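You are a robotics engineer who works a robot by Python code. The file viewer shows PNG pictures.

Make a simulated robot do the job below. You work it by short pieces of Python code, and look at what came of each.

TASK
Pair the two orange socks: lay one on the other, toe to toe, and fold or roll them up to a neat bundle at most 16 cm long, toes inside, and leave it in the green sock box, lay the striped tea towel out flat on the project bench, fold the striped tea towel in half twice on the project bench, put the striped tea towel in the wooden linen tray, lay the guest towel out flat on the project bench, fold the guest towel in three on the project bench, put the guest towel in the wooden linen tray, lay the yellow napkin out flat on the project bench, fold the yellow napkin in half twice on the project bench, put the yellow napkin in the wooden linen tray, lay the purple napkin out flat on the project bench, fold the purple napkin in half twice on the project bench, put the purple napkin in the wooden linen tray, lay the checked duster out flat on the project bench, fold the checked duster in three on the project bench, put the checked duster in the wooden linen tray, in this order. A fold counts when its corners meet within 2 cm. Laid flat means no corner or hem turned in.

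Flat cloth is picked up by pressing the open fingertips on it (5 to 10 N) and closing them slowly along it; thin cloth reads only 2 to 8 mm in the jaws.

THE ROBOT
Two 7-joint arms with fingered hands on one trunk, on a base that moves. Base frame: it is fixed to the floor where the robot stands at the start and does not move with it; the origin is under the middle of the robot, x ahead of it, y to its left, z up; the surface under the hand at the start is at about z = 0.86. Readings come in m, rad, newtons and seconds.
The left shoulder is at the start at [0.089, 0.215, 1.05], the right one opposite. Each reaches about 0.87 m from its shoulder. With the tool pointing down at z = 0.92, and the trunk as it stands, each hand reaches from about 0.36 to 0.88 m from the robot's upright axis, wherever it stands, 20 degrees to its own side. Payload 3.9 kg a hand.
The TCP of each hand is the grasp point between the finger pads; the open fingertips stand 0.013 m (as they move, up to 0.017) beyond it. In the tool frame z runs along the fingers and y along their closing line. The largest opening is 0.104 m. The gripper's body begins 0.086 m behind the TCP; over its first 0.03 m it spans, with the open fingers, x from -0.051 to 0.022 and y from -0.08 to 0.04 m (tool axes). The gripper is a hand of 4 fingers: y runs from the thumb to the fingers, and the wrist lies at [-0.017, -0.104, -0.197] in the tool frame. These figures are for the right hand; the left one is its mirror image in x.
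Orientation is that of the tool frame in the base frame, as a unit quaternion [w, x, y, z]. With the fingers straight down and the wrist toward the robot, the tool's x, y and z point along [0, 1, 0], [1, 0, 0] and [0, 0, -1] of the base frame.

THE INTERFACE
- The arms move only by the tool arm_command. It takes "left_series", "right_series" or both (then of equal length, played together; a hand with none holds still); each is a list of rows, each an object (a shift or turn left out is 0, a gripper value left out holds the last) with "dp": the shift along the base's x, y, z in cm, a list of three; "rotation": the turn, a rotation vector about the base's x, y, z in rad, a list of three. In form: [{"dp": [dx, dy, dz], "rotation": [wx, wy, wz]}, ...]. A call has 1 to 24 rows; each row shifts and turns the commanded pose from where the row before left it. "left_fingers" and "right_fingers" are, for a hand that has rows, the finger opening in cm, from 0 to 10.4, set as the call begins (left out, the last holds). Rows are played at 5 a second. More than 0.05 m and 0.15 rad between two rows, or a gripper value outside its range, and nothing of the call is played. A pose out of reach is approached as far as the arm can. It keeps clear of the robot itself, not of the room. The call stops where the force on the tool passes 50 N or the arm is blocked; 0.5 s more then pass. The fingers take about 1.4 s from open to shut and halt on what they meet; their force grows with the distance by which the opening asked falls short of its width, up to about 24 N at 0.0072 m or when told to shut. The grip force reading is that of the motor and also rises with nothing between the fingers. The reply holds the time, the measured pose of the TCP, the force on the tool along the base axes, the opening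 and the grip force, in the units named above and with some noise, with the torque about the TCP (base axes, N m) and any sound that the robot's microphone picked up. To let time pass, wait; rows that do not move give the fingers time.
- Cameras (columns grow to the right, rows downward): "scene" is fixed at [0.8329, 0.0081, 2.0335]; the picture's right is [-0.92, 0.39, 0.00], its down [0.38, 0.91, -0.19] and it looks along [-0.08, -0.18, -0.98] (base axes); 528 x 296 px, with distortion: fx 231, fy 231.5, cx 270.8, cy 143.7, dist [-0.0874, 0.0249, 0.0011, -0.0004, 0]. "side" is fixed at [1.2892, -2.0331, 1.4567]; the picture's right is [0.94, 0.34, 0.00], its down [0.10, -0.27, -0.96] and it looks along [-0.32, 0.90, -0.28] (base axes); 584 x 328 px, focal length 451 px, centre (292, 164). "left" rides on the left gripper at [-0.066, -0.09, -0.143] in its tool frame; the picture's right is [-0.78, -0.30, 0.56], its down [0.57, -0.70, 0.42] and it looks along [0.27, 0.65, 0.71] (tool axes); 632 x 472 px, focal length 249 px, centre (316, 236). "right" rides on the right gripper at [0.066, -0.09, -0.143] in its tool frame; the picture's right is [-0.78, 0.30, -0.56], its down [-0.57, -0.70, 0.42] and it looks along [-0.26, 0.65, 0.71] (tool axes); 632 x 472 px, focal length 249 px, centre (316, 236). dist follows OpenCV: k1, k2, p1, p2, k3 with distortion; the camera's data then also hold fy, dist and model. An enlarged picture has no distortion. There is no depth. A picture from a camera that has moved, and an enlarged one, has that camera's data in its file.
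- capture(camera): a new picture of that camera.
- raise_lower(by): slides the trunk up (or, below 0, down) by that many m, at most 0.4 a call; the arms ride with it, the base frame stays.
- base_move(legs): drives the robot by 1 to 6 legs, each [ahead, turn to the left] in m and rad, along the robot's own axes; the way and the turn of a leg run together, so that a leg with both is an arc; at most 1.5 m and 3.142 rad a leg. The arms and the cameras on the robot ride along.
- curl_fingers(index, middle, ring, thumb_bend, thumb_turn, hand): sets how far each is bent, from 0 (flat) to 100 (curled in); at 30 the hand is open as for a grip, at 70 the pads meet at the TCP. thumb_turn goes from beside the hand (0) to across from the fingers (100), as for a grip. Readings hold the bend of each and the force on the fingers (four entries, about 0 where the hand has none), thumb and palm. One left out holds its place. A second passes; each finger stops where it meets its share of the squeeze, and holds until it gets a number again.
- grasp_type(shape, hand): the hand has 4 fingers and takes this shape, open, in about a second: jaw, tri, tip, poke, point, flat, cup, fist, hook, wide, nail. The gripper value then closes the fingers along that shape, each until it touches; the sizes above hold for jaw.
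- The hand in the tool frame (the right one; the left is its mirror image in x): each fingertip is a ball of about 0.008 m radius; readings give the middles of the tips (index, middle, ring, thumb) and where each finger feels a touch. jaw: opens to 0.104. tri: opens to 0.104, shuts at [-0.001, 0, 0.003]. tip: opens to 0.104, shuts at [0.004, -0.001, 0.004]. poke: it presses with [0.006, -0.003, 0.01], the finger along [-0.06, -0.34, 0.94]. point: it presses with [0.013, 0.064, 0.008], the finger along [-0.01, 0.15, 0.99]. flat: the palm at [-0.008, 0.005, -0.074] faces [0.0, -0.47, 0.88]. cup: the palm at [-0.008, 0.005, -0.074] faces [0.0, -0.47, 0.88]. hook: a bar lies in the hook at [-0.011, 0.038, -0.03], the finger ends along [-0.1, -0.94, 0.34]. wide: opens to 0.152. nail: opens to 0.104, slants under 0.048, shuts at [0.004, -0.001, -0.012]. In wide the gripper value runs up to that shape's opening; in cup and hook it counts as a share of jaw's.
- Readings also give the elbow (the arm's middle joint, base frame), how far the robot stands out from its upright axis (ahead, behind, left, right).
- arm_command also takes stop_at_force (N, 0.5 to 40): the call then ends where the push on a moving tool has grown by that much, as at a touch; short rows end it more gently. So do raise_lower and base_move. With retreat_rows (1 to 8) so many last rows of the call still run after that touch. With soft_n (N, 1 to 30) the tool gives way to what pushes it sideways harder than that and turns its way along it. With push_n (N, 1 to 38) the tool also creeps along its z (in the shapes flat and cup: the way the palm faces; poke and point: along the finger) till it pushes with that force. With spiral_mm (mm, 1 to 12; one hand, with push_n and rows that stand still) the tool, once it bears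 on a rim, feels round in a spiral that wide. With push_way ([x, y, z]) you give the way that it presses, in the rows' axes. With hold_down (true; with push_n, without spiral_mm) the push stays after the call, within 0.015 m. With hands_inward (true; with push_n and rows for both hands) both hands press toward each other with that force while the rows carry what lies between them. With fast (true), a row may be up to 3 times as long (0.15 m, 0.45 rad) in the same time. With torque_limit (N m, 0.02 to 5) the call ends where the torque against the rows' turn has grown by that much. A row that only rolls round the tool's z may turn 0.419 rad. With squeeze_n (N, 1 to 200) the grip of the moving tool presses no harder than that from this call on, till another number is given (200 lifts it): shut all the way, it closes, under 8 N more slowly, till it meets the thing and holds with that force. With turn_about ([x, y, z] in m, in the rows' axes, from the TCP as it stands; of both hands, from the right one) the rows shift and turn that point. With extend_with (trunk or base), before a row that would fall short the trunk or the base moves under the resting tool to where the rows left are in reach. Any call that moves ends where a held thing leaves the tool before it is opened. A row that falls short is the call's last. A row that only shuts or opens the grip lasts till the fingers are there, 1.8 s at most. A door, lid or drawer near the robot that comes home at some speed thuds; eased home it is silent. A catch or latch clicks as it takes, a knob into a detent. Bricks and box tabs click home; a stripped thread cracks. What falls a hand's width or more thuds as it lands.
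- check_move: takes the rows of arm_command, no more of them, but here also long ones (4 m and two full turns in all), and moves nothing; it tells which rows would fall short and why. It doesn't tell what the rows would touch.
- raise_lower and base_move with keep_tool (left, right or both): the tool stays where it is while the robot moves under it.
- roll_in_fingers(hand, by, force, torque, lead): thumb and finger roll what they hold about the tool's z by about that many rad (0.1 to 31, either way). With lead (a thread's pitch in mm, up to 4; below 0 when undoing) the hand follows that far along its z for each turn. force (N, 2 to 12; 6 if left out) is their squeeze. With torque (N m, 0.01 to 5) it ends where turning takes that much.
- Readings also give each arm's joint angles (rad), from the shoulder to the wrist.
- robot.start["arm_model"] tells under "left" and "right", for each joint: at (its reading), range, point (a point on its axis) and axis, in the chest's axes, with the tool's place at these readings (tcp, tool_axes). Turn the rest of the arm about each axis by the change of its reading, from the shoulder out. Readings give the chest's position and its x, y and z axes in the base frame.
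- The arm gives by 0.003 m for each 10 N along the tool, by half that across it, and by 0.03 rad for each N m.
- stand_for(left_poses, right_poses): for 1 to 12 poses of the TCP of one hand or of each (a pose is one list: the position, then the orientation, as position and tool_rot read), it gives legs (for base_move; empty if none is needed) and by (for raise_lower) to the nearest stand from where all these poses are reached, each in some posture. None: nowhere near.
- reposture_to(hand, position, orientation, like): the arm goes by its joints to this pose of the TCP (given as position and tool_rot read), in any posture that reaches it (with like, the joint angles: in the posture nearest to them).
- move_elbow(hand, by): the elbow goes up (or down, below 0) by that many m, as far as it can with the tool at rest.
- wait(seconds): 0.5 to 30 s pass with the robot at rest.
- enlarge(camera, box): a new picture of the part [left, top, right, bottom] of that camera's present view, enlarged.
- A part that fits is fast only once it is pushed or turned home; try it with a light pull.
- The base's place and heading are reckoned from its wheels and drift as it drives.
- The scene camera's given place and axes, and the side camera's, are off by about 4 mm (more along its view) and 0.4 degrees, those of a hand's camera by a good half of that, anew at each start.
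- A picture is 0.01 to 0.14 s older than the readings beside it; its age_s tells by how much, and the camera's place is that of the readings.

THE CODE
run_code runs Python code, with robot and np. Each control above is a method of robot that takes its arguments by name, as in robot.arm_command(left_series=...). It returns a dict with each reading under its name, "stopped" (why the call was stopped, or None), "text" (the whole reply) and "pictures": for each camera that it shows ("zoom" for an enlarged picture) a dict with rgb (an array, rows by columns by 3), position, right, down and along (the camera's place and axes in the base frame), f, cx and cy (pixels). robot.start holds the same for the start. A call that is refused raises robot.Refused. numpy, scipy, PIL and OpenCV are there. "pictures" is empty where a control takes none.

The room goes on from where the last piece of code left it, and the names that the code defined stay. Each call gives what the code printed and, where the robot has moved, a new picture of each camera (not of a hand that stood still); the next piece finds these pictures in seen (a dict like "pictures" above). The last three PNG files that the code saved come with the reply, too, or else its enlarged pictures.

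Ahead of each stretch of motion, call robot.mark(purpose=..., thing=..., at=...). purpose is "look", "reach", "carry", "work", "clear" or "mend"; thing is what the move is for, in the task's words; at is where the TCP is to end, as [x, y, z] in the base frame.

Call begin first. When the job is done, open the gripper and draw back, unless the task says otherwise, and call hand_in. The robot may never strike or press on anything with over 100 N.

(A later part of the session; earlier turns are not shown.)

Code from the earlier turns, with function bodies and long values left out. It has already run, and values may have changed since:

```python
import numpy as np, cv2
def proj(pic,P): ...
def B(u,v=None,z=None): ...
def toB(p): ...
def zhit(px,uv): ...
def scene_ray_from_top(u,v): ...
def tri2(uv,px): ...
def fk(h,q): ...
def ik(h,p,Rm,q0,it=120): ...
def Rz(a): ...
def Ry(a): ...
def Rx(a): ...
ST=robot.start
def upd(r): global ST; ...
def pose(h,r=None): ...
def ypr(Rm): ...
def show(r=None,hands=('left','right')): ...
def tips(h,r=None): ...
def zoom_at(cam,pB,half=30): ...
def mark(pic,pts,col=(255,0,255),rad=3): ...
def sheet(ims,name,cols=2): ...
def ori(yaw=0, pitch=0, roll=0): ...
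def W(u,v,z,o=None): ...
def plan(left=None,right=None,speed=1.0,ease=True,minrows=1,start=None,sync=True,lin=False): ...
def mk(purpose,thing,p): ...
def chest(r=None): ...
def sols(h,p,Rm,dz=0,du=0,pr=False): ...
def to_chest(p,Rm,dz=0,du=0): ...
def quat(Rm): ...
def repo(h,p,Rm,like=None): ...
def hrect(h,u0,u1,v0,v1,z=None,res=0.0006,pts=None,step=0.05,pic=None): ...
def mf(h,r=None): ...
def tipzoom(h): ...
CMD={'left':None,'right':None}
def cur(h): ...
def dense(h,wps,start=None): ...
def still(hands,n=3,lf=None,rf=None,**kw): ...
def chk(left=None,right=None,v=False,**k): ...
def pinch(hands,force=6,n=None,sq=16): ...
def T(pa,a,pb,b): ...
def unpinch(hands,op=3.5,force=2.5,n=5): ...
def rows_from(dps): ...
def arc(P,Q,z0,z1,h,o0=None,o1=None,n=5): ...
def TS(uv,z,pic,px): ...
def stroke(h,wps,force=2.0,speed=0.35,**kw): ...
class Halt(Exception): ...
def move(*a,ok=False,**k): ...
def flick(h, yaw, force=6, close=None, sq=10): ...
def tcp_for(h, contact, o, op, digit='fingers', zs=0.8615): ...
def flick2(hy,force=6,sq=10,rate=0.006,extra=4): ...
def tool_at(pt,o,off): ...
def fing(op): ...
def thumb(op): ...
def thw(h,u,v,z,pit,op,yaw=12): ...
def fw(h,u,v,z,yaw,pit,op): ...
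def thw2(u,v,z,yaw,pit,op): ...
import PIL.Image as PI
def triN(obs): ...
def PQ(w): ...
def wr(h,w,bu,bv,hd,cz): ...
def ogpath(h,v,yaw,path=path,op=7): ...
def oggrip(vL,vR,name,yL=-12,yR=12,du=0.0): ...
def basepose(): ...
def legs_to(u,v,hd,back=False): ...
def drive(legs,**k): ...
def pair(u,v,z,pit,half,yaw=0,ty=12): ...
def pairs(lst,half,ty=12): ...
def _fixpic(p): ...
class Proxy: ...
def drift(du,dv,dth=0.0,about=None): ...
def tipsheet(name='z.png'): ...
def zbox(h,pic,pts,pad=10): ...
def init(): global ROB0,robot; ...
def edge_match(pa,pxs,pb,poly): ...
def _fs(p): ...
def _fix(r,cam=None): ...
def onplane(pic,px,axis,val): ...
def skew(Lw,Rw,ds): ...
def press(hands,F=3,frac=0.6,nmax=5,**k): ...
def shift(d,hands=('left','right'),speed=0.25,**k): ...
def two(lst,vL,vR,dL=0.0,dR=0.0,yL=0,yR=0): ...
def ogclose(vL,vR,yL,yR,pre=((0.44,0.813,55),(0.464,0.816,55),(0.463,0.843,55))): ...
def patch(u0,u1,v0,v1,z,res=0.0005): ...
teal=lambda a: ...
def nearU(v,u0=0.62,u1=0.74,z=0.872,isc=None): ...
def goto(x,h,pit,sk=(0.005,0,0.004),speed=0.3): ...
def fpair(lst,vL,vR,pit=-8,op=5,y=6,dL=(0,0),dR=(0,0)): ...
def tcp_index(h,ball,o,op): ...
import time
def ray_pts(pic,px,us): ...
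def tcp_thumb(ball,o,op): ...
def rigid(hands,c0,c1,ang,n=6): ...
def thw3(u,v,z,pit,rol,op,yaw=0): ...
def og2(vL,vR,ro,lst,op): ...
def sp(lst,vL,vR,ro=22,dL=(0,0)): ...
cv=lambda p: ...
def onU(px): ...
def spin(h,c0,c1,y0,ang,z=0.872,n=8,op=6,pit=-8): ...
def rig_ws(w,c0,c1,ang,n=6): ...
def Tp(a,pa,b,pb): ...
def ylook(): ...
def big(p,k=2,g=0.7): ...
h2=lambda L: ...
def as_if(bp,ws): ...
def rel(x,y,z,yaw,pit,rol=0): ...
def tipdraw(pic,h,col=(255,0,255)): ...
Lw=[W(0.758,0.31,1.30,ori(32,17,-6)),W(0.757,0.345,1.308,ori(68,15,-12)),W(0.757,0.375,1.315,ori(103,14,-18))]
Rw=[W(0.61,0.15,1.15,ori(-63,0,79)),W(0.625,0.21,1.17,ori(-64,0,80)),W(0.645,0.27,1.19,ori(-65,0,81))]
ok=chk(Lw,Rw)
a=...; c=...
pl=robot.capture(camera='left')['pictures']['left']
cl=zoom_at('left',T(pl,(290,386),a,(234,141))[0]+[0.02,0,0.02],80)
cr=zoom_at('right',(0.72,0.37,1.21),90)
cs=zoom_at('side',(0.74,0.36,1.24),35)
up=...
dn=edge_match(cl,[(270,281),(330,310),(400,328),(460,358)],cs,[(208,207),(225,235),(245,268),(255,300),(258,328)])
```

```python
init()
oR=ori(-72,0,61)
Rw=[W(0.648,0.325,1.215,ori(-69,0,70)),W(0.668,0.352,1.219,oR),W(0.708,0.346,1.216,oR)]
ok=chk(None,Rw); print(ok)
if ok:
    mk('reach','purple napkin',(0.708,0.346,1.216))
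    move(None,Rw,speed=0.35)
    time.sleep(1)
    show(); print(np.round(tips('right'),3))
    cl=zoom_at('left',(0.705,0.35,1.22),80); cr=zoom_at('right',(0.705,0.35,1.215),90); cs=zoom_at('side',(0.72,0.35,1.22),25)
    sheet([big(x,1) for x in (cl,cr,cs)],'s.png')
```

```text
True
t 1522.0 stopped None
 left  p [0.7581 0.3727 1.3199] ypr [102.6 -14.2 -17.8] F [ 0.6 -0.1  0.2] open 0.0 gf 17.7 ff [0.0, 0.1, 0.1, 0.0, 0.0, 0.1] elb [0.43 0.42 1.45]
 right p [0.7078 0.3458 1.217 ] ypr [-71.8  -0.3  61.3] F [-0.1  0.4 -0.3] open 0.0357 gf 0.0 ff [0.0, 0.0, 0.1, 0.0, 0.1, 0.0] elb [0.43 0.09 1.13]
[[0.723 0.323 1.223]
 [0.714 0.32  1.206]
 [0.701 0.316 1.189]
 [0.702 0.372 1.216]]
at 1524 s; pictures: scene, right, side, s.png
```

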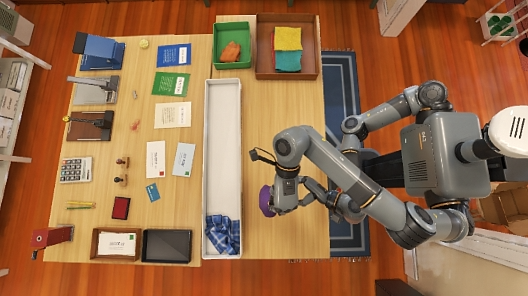

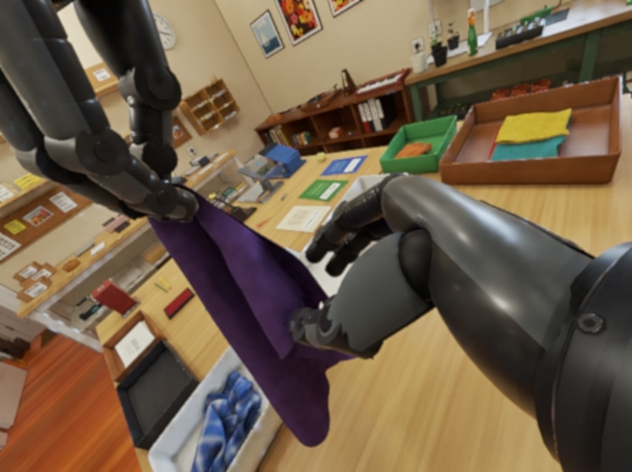

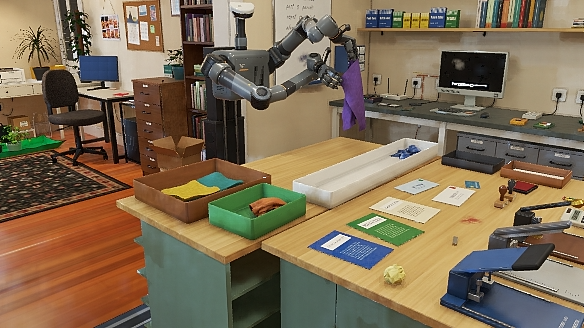

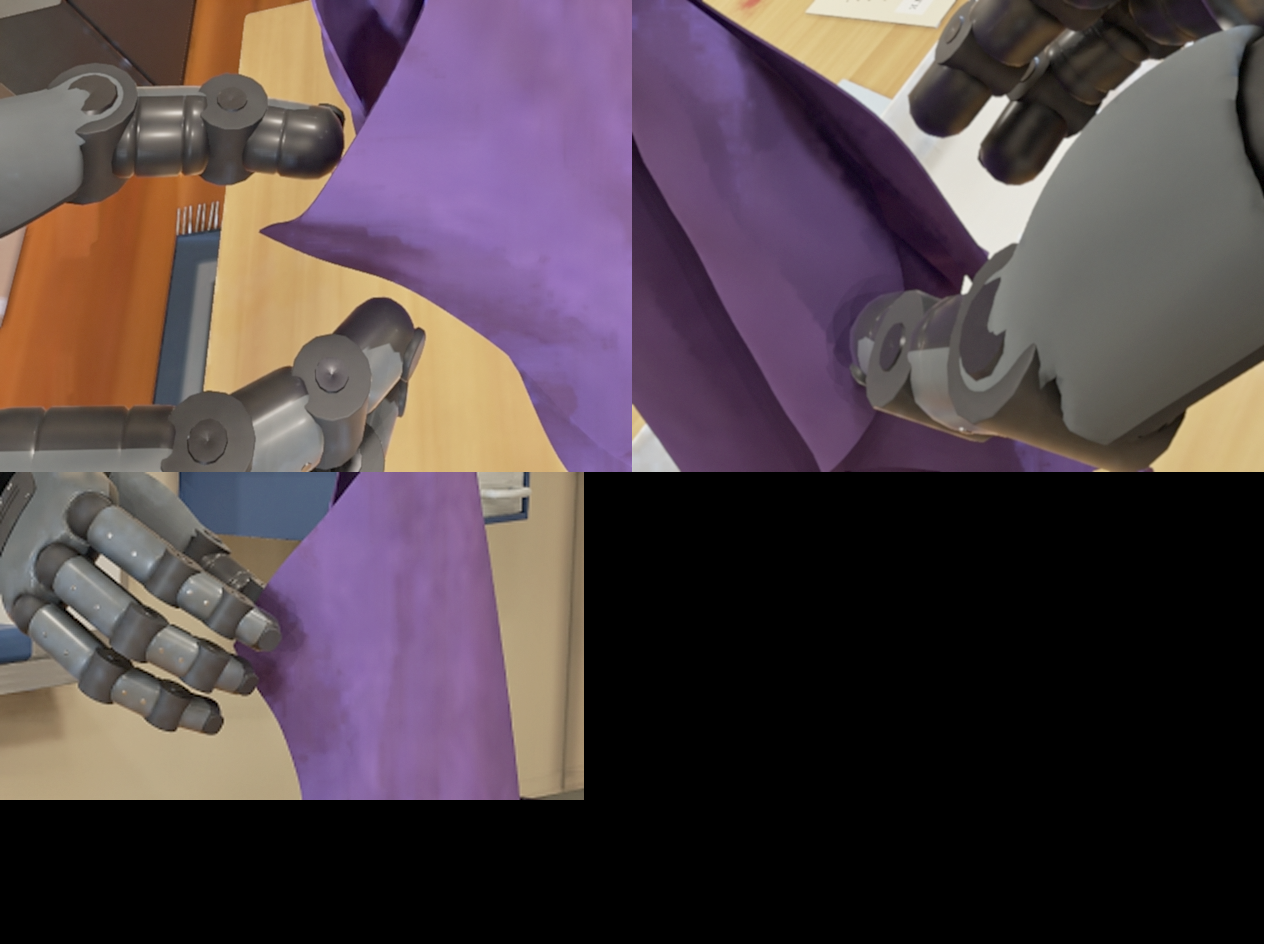

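```python
init()
poly=[(193,470),(220,448),(240,410),(262,340),(273,275),(262,225),(235,180)]
for px in [(298,331),(303,300),(312,270),(325,245)]:
    p_=edge_match(c,[px],cr,poly)[0]; print(p_, np.round(proj(cr,B(*p_))[0]))
z1=zoom_at('right',(0.715,0.355,1.215),50); big(z1,2,0.55).save('z.png')
```

```text
[0.722 0.394 1.186] [200. 465.]
[0.714 0.381 1.195] [242. 406.]
[0.715 0.371 1.199] [259. 352.]
[0.719 0.363 1.2  ] [265. 311.]
at 1528 s; pictures: z.png
```

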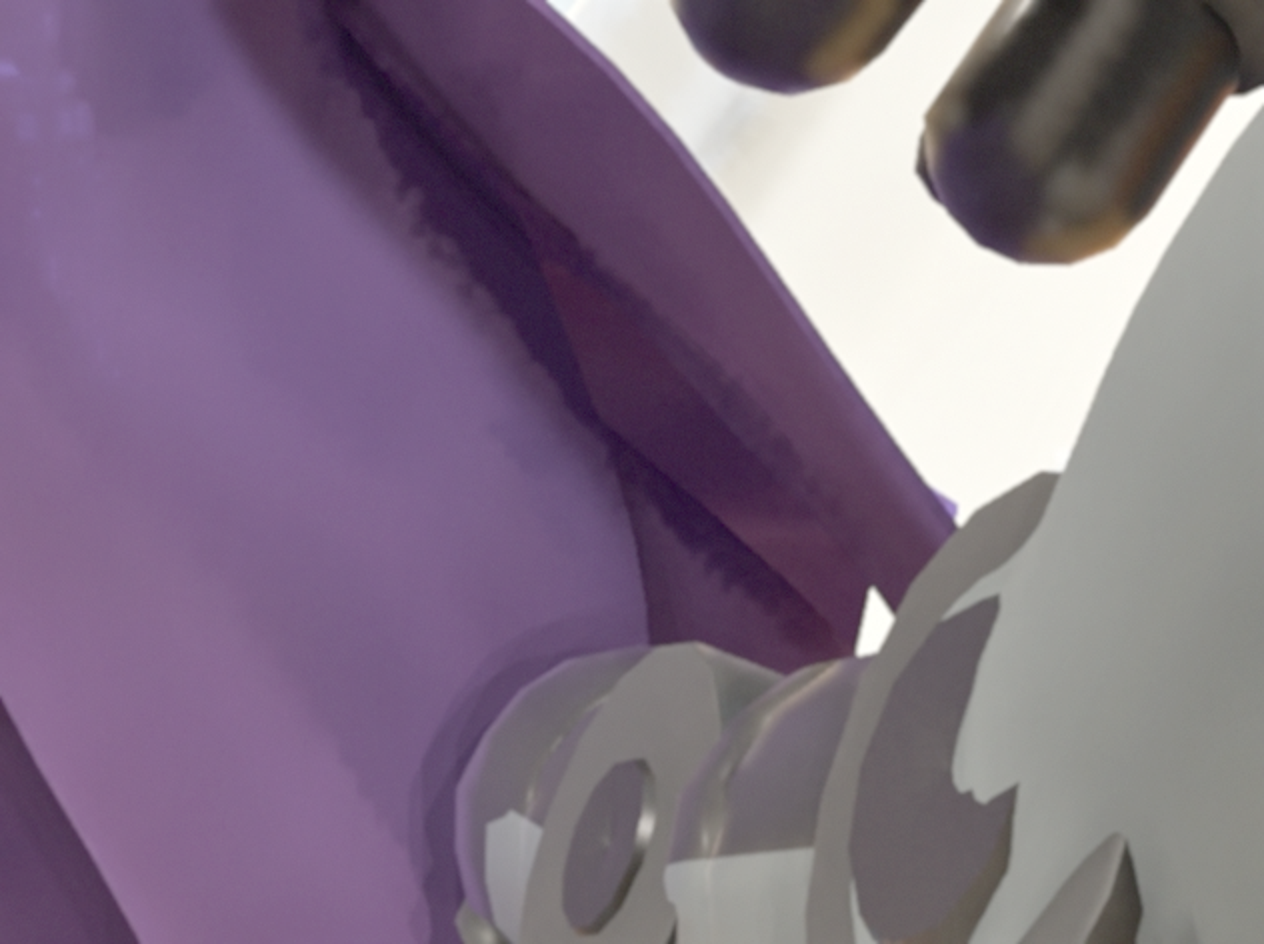

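```python
init()
still(['right'],6,rf=0,squeeze_n=18)
show()
cl=zoom_at('left',(0.705,0.35,1.22),60); cr=zoom_at('right',(0.708,0.347,1.215),60); cs=zoom_at('side',(0.72,0.35,1.22),25)
sheet([big(x,1) for x in (cl,cr,cs)],'s.png')
print(ST['left_joint angles'],ST['right_joint angles'])
```

```text
t 1533.5 stopped None
 left  p [0.7586 0.3736 1.3179] ypr [102.6 -14.2 -17.8] F [ 0.6 -0.6 -1.8] open 0.0 gf 17.9 ff [0.0, 0.0, 0.1, 0.1, 0.1, 0.0] elb [0.43 0.42 1.45]
 right p [0.7075 0.3458 1.2171] ypr [-71.7  -0.3  61.3] F [0.8 1.  0.1] open 0.0001 gf 18.1 ff [0.0, 0.0, 0.0, 0.0, 0.2, 0.0] elb [0.43 0.09 1.13]
[2.197, 0.504, -1.984, 1.121, 1.693, -2.009, 2.539] [1.084, -0.075, -0.934, 1.461, -0.358, -1.95, 2.571]
at 1535 s; pictures: scene, right, side, s.png
```

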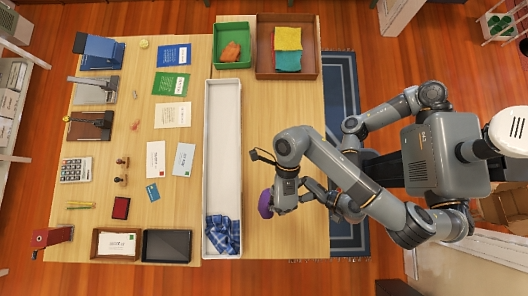

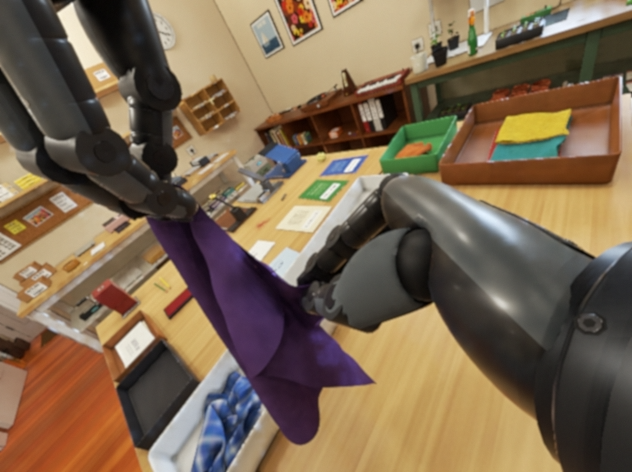

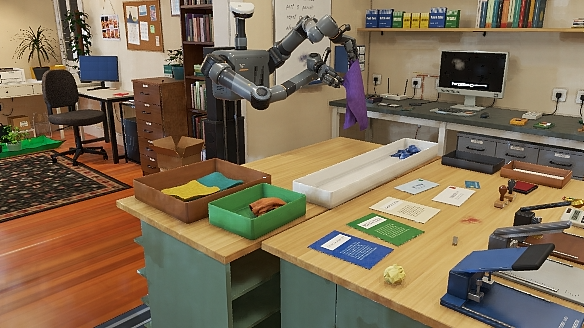

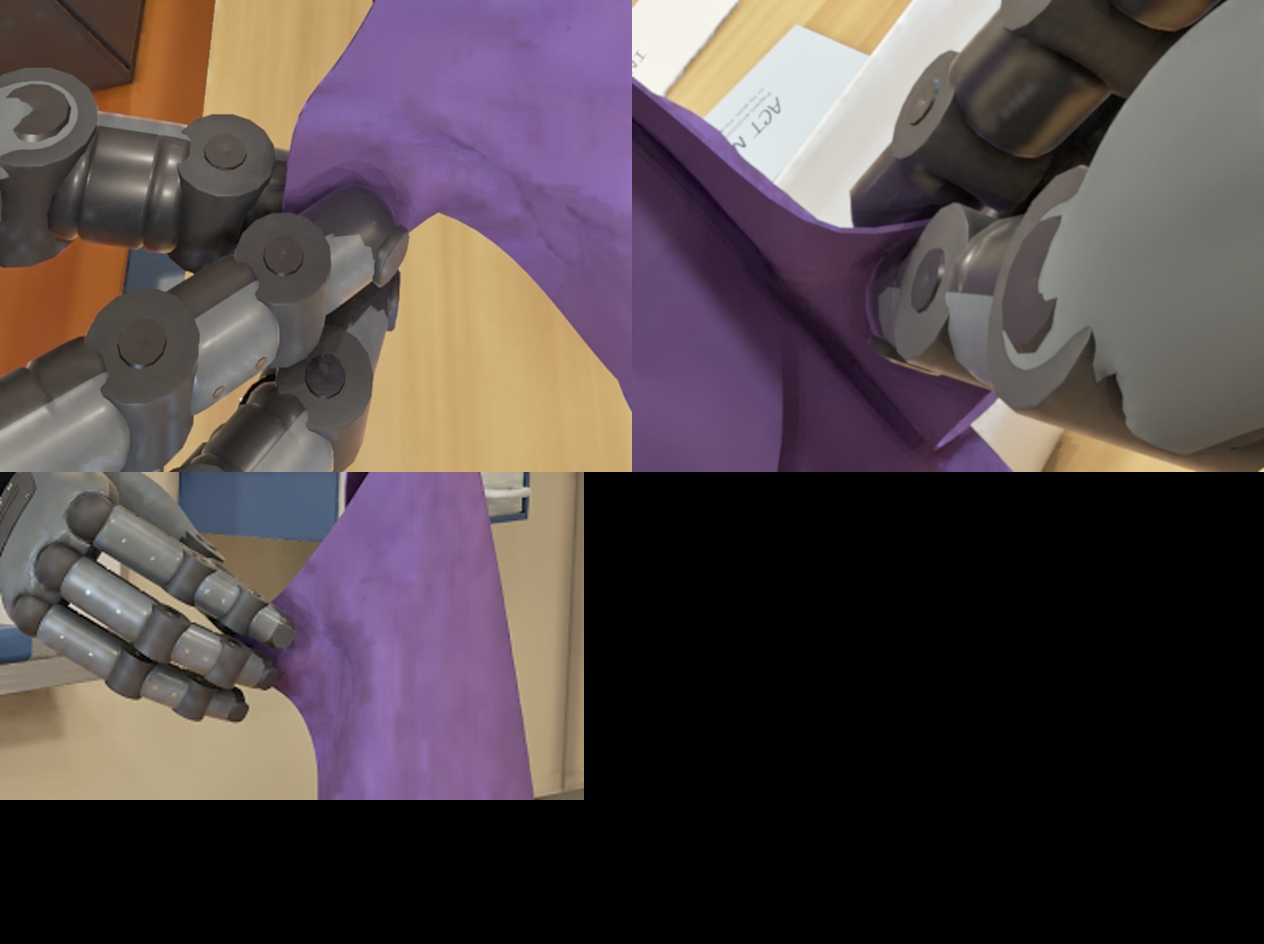

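```python
init()
CMD['left']=CMD['right']=None
p,R=pose('left')
L0=[W(p[0],p[1]+0.004,p[2]-0.004,R)]
Lw=[W(0.765,0.40,1.345,ori(98,14,-19)),W(0.76,0.475,1.335,ori(85,12,-25)),W(0.70,0.47,1.26,ori(68,6,-55)),W(0.63,0.30,1.20,ori(62,0,-78))]
Rw=[W(0.705,0.31,1.217,ori(-70,0,60)),W(0.70,0.19,1.225,ori(-68,3,55)),W(0.72,0.06,1.27,ori(-80,8,40)),W(0.755,0.056,1.315,ori(-103,14,18))]
ok=chk(Lw,Rw); print(ok)
if ok:
    mk('work','purple napkin',(0.755,0.056,1.315))
    move(L0,None,lf=3.6,minrows=5,speed=0.3)
    time.sleep(1)
    cr=zoom_at('right',(0.708,0.347,1.215),200); cs=zoom_at('side',(0.72,0.35,1.12),80)
    sheet([big(x,1) for x in (cr,cs)],'s.png')
```

```text
16 rows: right hand would fall short: row 13, 14, 15, 16 (row 13: the arm would meet the robot's body; short by 0.005 m and 0.052 rad; the last pose is in reach with the trunk moved by 0.15 m; with extend_with the robot looks for a place from which the rows are in reach)
False
at 1538 s; pictures: scene, side
```

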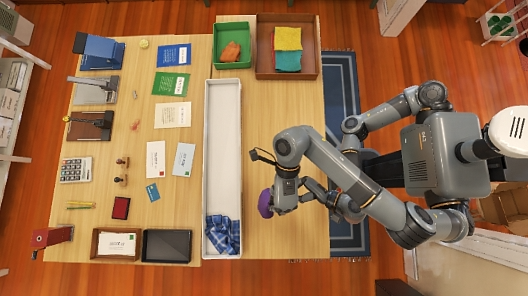

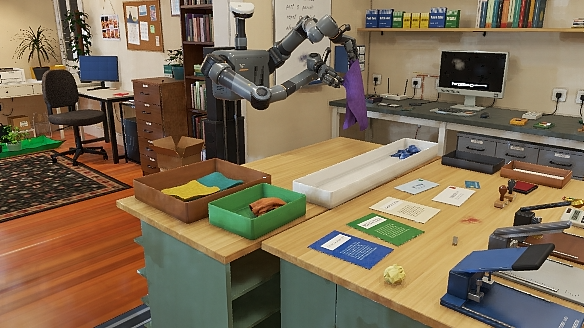

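```python
init()
Lw=[W(0.765,0.40,1.345,ori(98,14,-19)),W(0.76,0.475,1.335,ori(85,12,-25)),W(0.70,0.47,1.26,ori(68,6,-55)),W(0.63,0.32,1.20,ori(62,0,-78))]
for nm,Rw in (('a',[W(0.705,0.31,1.217,ori(-68,0,59)),W(0.71,0.19,1.235,ori(-55,5,48)),W(0.73,0.07,1.28,ori(-55,12,30)),W(0.755,0.056,1.315,ori(-80,14,18))]),
              ('b',[W(0.705,0.31,1.217,ori(-68,0,59)),W(0.71,0.19,1.235,ori(-55,5,48)),W(0.73,0.07,1.28,ori(-55,12,25)),W(0.755,0.056,1.315,ori(-103,14,18))]),
              ('c',[W(0.705,0.31,1.217,ori(-68,0,59)),W(0.71,0.19,1.235,ori(-50,5,45)),W(0.73,0.07,1.28,ori(-45,15,15)),W(0.755,0.04,1.315,ori(-95,14,10))]),
              ('d',[W(0.705,0.31,1.217,ori(-68,0,59)),W(0.71,0.19,1.235,ori(-60,5,50)),W(0.73,0.07,1.28,ori(-60,10,35)),W(0.755,0.056,1.315,ori(-70,14,22))])):
    print(nm,chk(Lw,Rw))
```

```text
a True
b True
c True
d True
at 1542 s; pictures: scene, side
```

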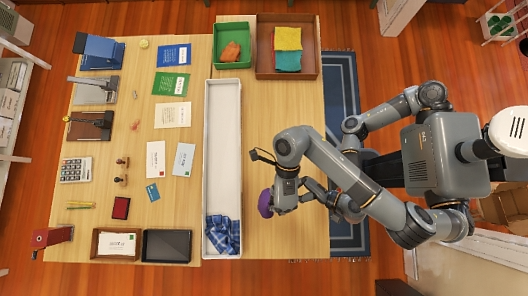

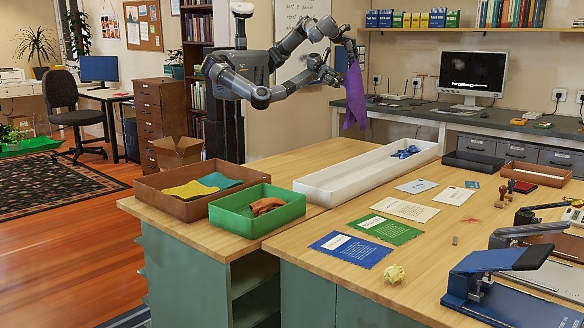

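```python
init()
mk('work','purple napkin',(0.755,0.056,1.315))
p,R=pose('left')
move([W(p[0],p[1]+0.002,p[2]-0.004,R)],None,lf=3.6,minrows=5,speed=0.3)
time.sleep(1)
cr=zoom_at('right',(0.708,0.347,1.215),200); cs=zoom_at('side',(0.72,0.35,1.12),80)
sheet([big(x,1) for x in (cr,cs)],'s.png')
```

```text
at 1546 s; pictures: scene, left, side, s.png
```

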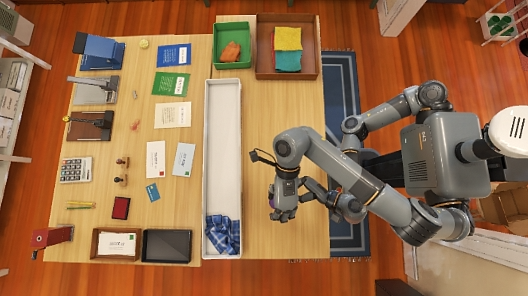

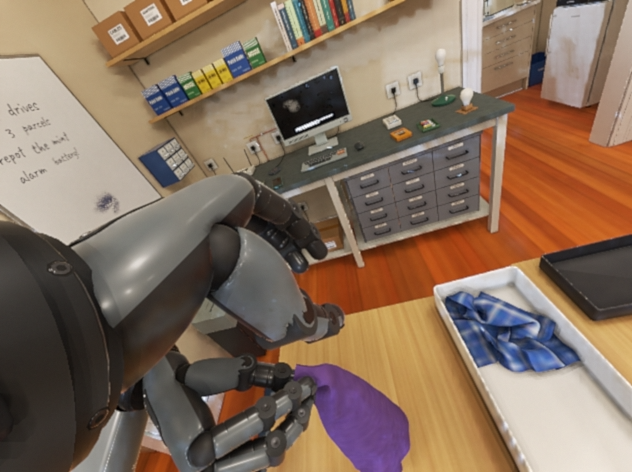

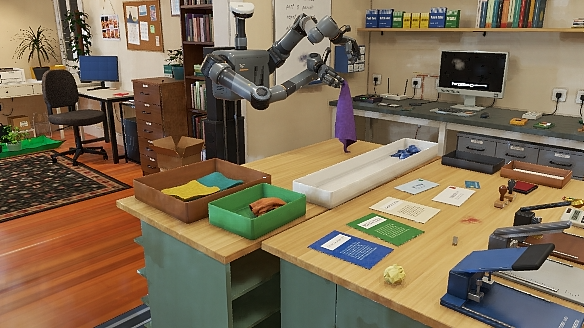

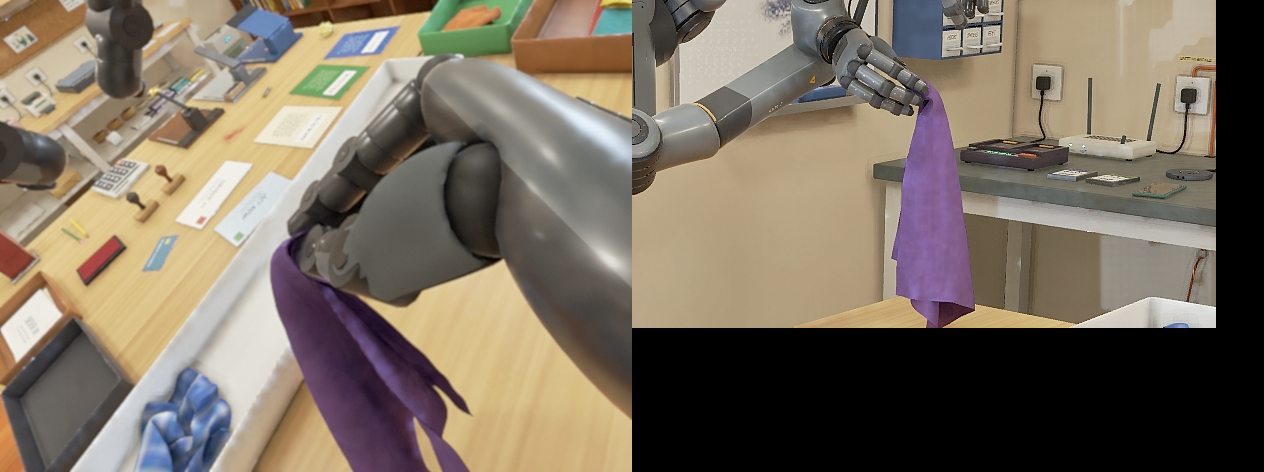

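```python
init()
Lw=[W(0.765,0.40,1.335,ori(98,14,-19)),W(0.76,0.475,1.33,ori(85,12,-25)),W(0.70,0.47,1.26,ori(68,6,-55)),W(0.63,0.26,1.20,ori(62,0,-78))]
Rw=[W(0.705,0.31,1.22,ori(-68,0,59)),W(0.71,0.19,1.24,ori(-55,5,48)),W(0.73,0.07,1.285,ori(-55,12,27)),W(0.755,0.056,1.315,ori(-88,14,18))]
ok=chk(Lw,Rw); print(ok)
if ok:
    move(Lw,Rw,speed=0.45)
    time.sleep(3)
    show()
    p=pose('right')[0]
    a=zoom_at('side',p-[0,0,0.19],95); b=zoom_at('scene',p-[0,0,0.15],45); c=zoom_at('left',p-[0,0,0.17],150); d=zoom_at('right',p-[0,0,0.1],150)
    sheet([big(x,1) for x in (a,b,c,d)],'s.png')
```

```text
True
t 1555.3 stopped None
 left  p [0.6312 0.2601 1.2004] ypr [ 62.3   0.2 -78.1] F [-0.3 -0.5  0.4] open 0.0368 gf 0.1 ff [0.1, 0.1, 0.1, 0.0, 0.0, 0.0] elb [0.37 0.58 1.1 ]
 right p [0.7552 0.0566 1.315 ] ypr [-88.2 -14.1  18.2] F [ 0.1 -0.3 -0.8] open 0.0001 gf 18.2 ff [0.0, 0.0, 0.0, 0.1, 0.1, 0.0] elb [ 0.43 -0.06  1.44]
at 1556 s; pictures: scene, right, left, side, s.png
```

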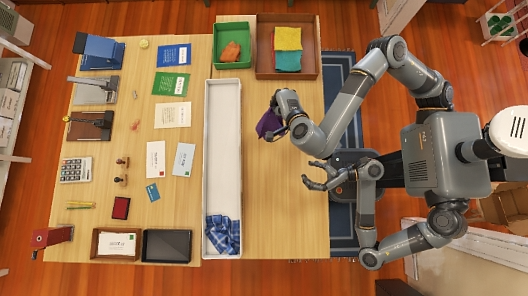

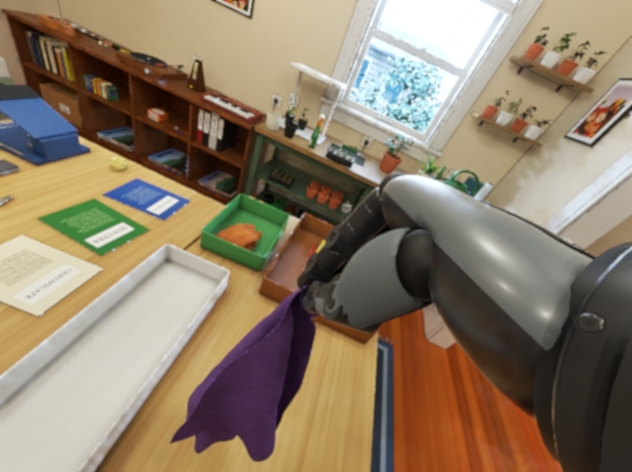

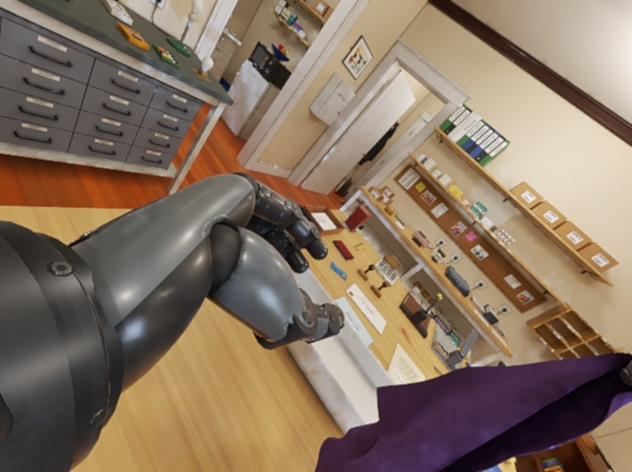

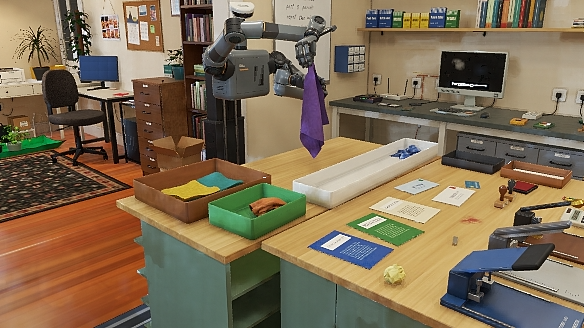

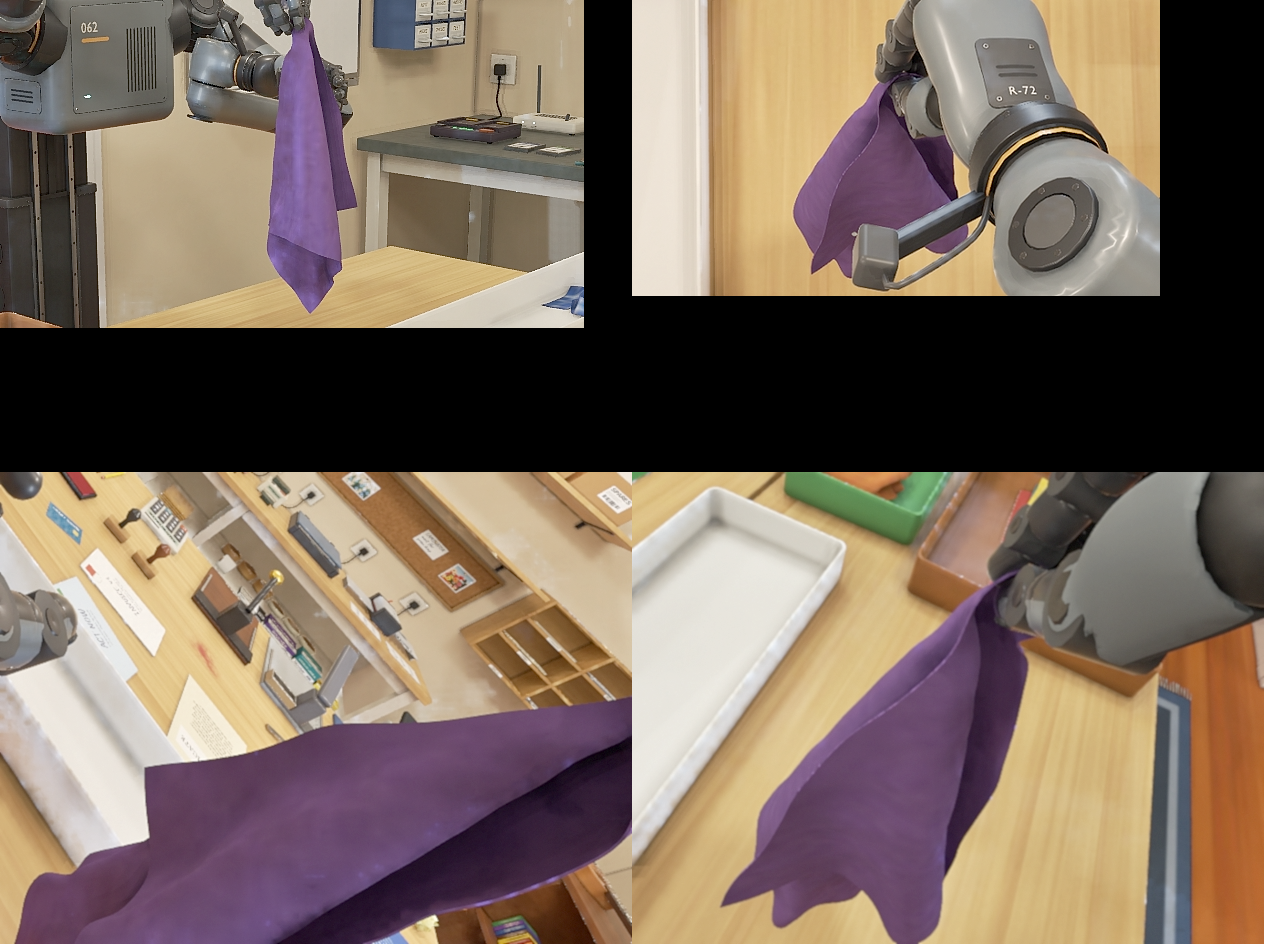

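```python
init()
P0=T(c,(146,296),a,(357,207)); print(P0,T(c,(146,296),b,(180,272)),T(a,(357,207),b,(180,272)),T(d,(89,434),a,(357,207)))
cl=zoom_at('left',P0[0]+[0,-0.01,0.02],70); cs=zoom_at('side',P0[0]+[0,-0.01,0.02],22); cc=zoom_at('scene',P0[0]+[0,-0.01,0.02],16); cr=zoom_at('right',P0[0]+[0,-0.01,0.02],50)
sheet([big(x,1) for x in (cl,cs,cr,cc)],'s.png')
```

```text
(array([0.816, 0.119, 1.066]), np.float64(0.002)) (array([0.818, 0.119, 1.066]), np.float64(0.002)) (array([0.817, 0.117, 1.066]), np.float64(0.0006)) (array([0.816, 0.12 , 1.065]), np.float64(0.0016))
at 1556 s; pictures: s.png
```

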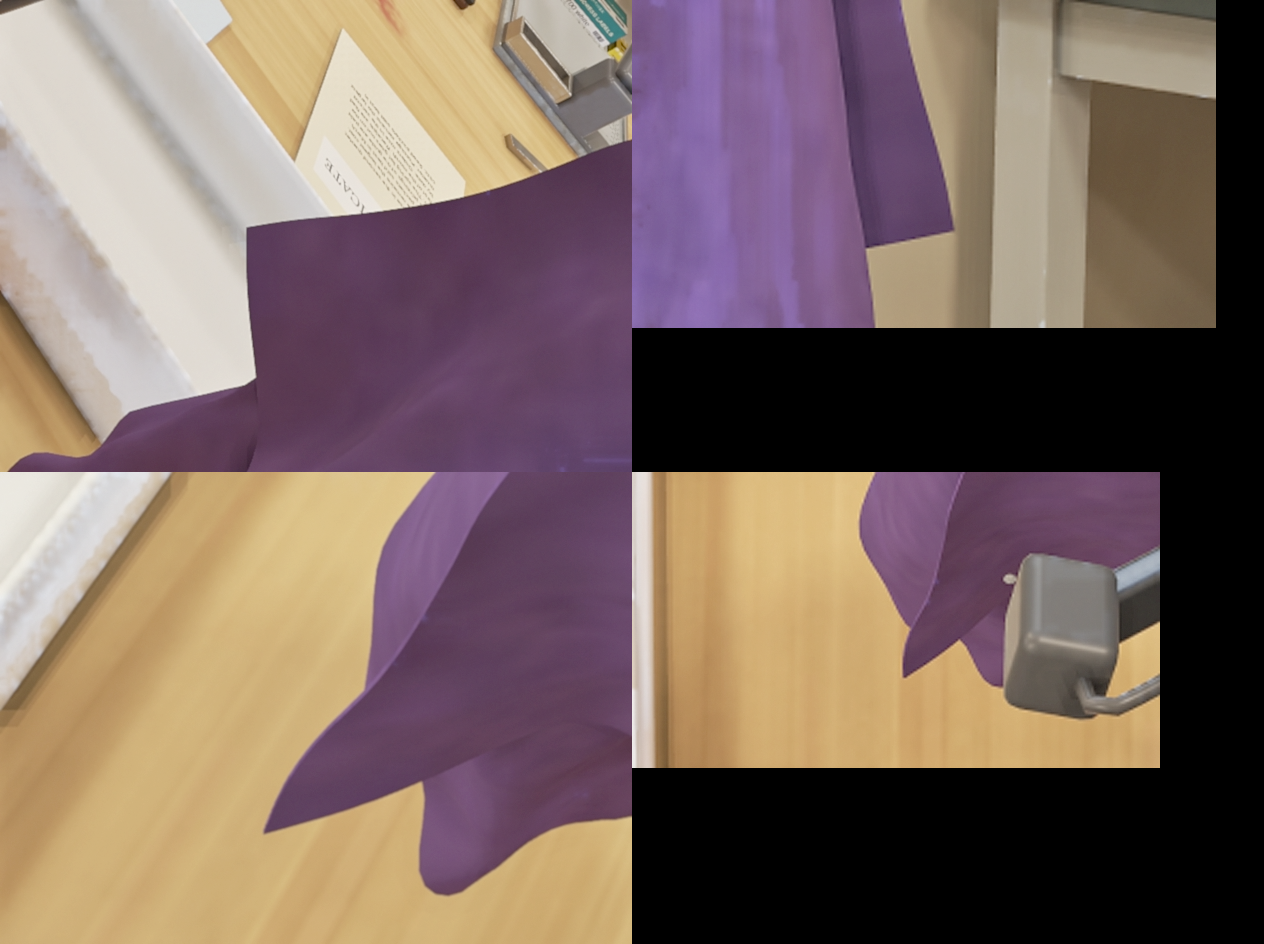

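```python
init()
print(T(cl,(246,227),cs,(322,231)),T(cl,(246,227),cr,(263,361)))
up=edge_match(cl,[(246,227),(320,217),(400,208),(470,196),(550,170),(620,143)],cs,[(322,231),(312,170),(297,110),(283,55),(270,0)])
up2=edge_match(cl,[(246,227),(320,217),(400,208),(470,196),(550,170),(620,143)],cr,[(263,361),(285,315),(320,265),(365,220),(410,165),(450,90),(505,5)])
dn=edge_match(cl,[(246,227),(248,280),(252,330),(257,380),(255,440)],cr,[(263,361),(340,340),(420,310),(500,275),(560,255),(600,252)])
print(up);print(up2);print(dn)
```

```text
(array([0.816, 0.12 , 1.066]), np.float64(0.002)) (array([0.816, 0.121, 1.067]), np.float64(0.0005))
[[0.812 0.122 1.069]
 [0.81  0.116 1.094]
 [0.806 0.111 1.12 ]
 [0.804 0.106 1.141]
 [0.824 0.089 1.15 ]
 [0.84  0.076 1.159]]
[[0.816 0.121 1.066]
 [0.813 0.115 1.092]
 [0.807 0.11  1.12 ]
 [0.803 0.107 1.141]
 [0.801 0.105 1.166]
 [0.798 0.104 1.187]]
[[0.816 0.121 1.067]
 [0.804 0.112 1.064]
 [0.794 0.104 1.062]
 [0.786 0.096 1.06 ]
 [0.775 0.088 1.056]]
at 1556 s; pictures: none, as the robot has not moved
```

```python
init()
Rw=[W(0.75,0.068,1.318,ori(-54,14,18)),W(0.745,0.08,1.32,ori(-22,14,18))]
Lw=[W(0.65,0.275,1.15,ori(46,0,-78)),W(0.675,0.26,1.095,ori(30,0,-78))]
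ok=chk(Lw,Rw); print(ok)
if ok:
    mk('reach','purple napkin',(0.71,0.15,1.085))
    move(Lw,Rw,speed=0.4)
    time.sleep(3)
    show()
    P0=np.array([0.709,0.161,1.07])
    cl=zoom_at('left',P0+[0,-0.01,0.02],110); cs=zoom_at('side',P0+[0,-0.01,0.02],40); cc=zoom_at('scene',P0+[0,-0.01,0.02],22); cr=zoom_at('right',P0+[0,-0.01,0.02],70)
    sheet([big(x,1) for x in (cl,cs,cr,cc)],'s.png')
```

```text
True
t 1560.6 stopped None
 left  p [0.6752 0.2597 1.0954] ypr [ 30.1   0.1 -78. ] F [ 0.1 -0.2  0.4] open 0.0368 gf 0.1 ff [0.0, 0.0, 0.1, 0.0, 0.0, 0.0] elb [0.25 0.62 1.04]
 right p [0.7445 0.0788 1.3206] ypr [-22.1 -14.   18.1] F [ 0.2 -0.4 -0.6] open 0.0001 gf 17.9 ff [0.1, 0.0, 0.0, 0.0, 0.1, 0.0] elb [ 0.34 -0.2   1.44]
at 1561 s; pictures: scene, right, left, side, s.png
```

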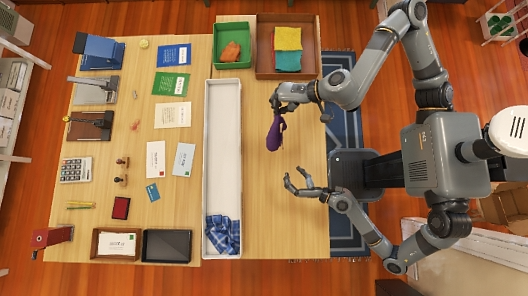

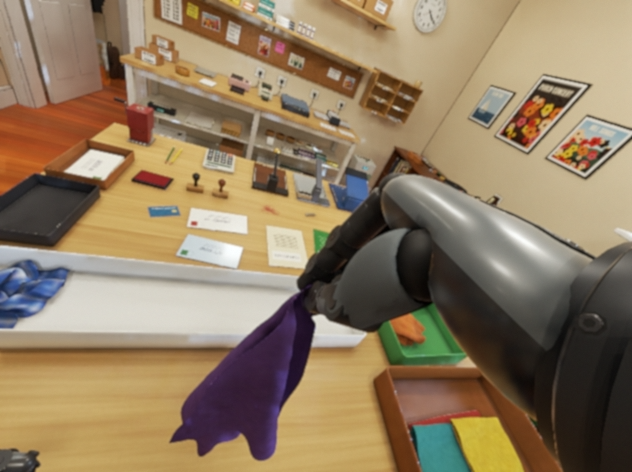

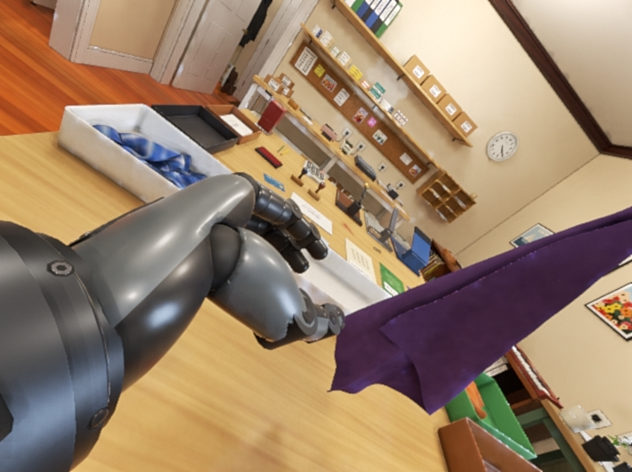

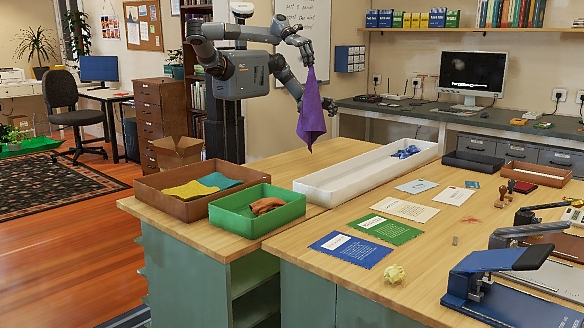

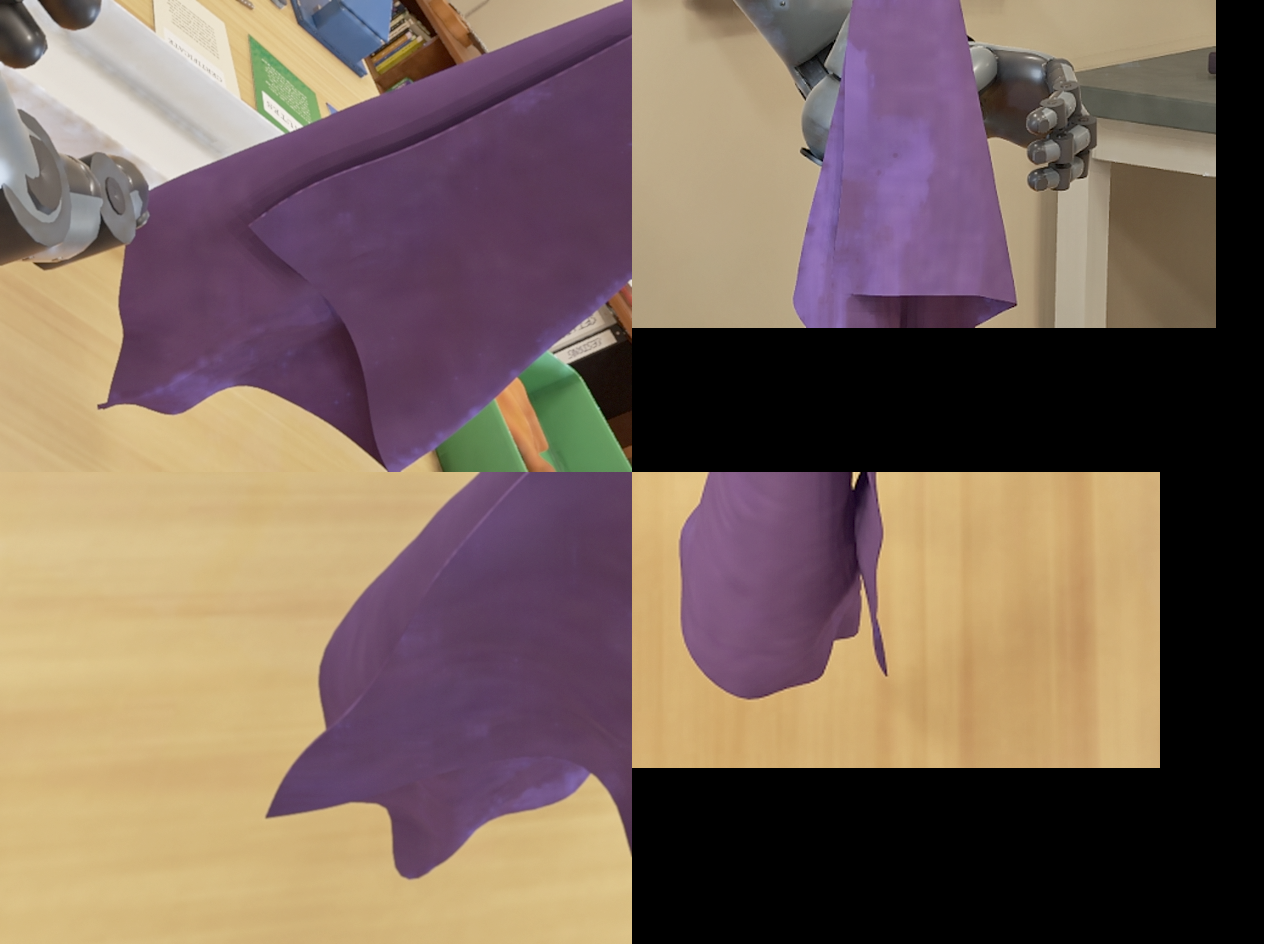

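```python
init()
print(T(cl,(248,224),cr,(266,345)),T(cl,(248,224),cc,(255,204)),T(cr,(266,345),cc,(255,204)))
up2=edge_match(cl,[(248,224),(290,195),(340,171),(400,150),(450,127),(530,86)],cr,[(266,345),(290,300),(330,255),(370,205),(410,145),(450,85),(525,3)])
dn=edge_match(cl,[(248,224),(280,260),(320,292),(350,335),(368,395),(385,462)],cr,[(266,345),(310,338),(360,330),(420,310),(480,292),(540,286),(590,300),(630,370)])
print(up2);print(dn)
for z_ in (1.0,1.03): print([onplane(cc,px,2,z_) for px in [(120,226),(190,205),(200,168),(228,160),(50,100)]])
print('lobe bottom',T(cs,(385,305),cc,(100,222)))
```

```text
(array([0.713, 0.164, 1.074]), np.float64(0.0059)) (array([0.713, 0.166, 1.075]), np.float64(0.0026)) (array([0.712, 0.163, 1.065]), np.float64(0.0011))
[[0.732 0.151 1.063]
 [0.743 0.142 1.078]
 [0.742 0.139 1.099]
 [0.734 0.14  1.123]
 [0.732 0.138 1.141]
 [0.734 0.134 1.168]]
[[0.713 0.164 1.074]
 [0.712 0.149 1.072]
 [0.718 0.121 1.068]
 [0.72  0.093 1.059]
 [0.71  0.076 1.049]
 [0.699 0.067 1.042]]
[array([0.76, 0.16, 1.  ]), array([0.733, 0.152, 1.   ]), array([0.729, 0.138, 1.   ]), array([0.719, 0.135, 1.   ]), array([0.786, 0.112, 1.   ])]
[array([0.76 , 0.165, 1.03 ]), array([0.734, 0.157, 1.03 ]), array([0.73 , 0.144, 1.03 ]), array([0.72 , 0.141, 1.03 ]), array([0.786, 0.118, 1.03 ])]
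lobe bottom (array([0.768, 0.162, 1.015]), np.float64(0.0023))
at 1561 s; pictures: none, as the robot has not moved
```

```python
init()
print([onplane(cl,px,0,0.716) for px in [(248,224),(290,195),(340,171),(400,150),(280,260),(320,292)]])
oL=ori(18,0,-78)
Lw=[W(0.708,0.215,1.095,ori(21,0,-78)),W(0.712,0.18,1.09,oL),W(0.713,0.145,1.087,oL)]
ok=chk(Lw,None); print(ok)
if ok:
    move(Lw,None,lf=3.0,speed=0.3)
    time.sleep(1)
    show(); print(np.round(tips('left'),3))
    cl=zoom_at('left',(0.713,0.148,1.085),70); cr=zoom_at('right',(0.713,0.148,1.085),50); cc=zoom_at('scene',(0.713,0.148,1.085),16)
    sheet([big(x,1) for x in (cl,cr,cc)],'s.png')
```

```text
[array([0.716, 0.165, 1.074]), array([0.716, 0.166, 1.093]), array([0.716, 0.163, 1.111]), array([0.716, 0.157, 1.129]), array([0.716, 0.145, 1.07 ]), array([0.716, 0.124, 1.069])]
True
t 1563.2 stopped None
 left  p [0.7152 0.1453 1.0873] ypr [ 18.3   0.3 -78.2] F [-0.4  0.4 -0.3] open 0.0283 gf 0.0 ff [0.0, 0.0, 0.1, 0.0, 0.0, 0.0] elb [0.33 0.56 1.05]
 right p [0.7449 0.0788 1.3203] ypr [-22.2 -14.1  18. ] F [ 0.3  0.2 -0.2] open 0.0001 gf 17.9 ff [0.0, 0.0, 0.0, 0.0, 0.0, 0.0] elb [ 0.34 -0.2   1.44]
[[0.738 0.146 1.095]
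 [0.739 0.151 1.076]
 [0.736 0.158 1.057]
 [0.694 0.135 1.087]]
at 1563 s; pictures: scene, left, side, s.png
```

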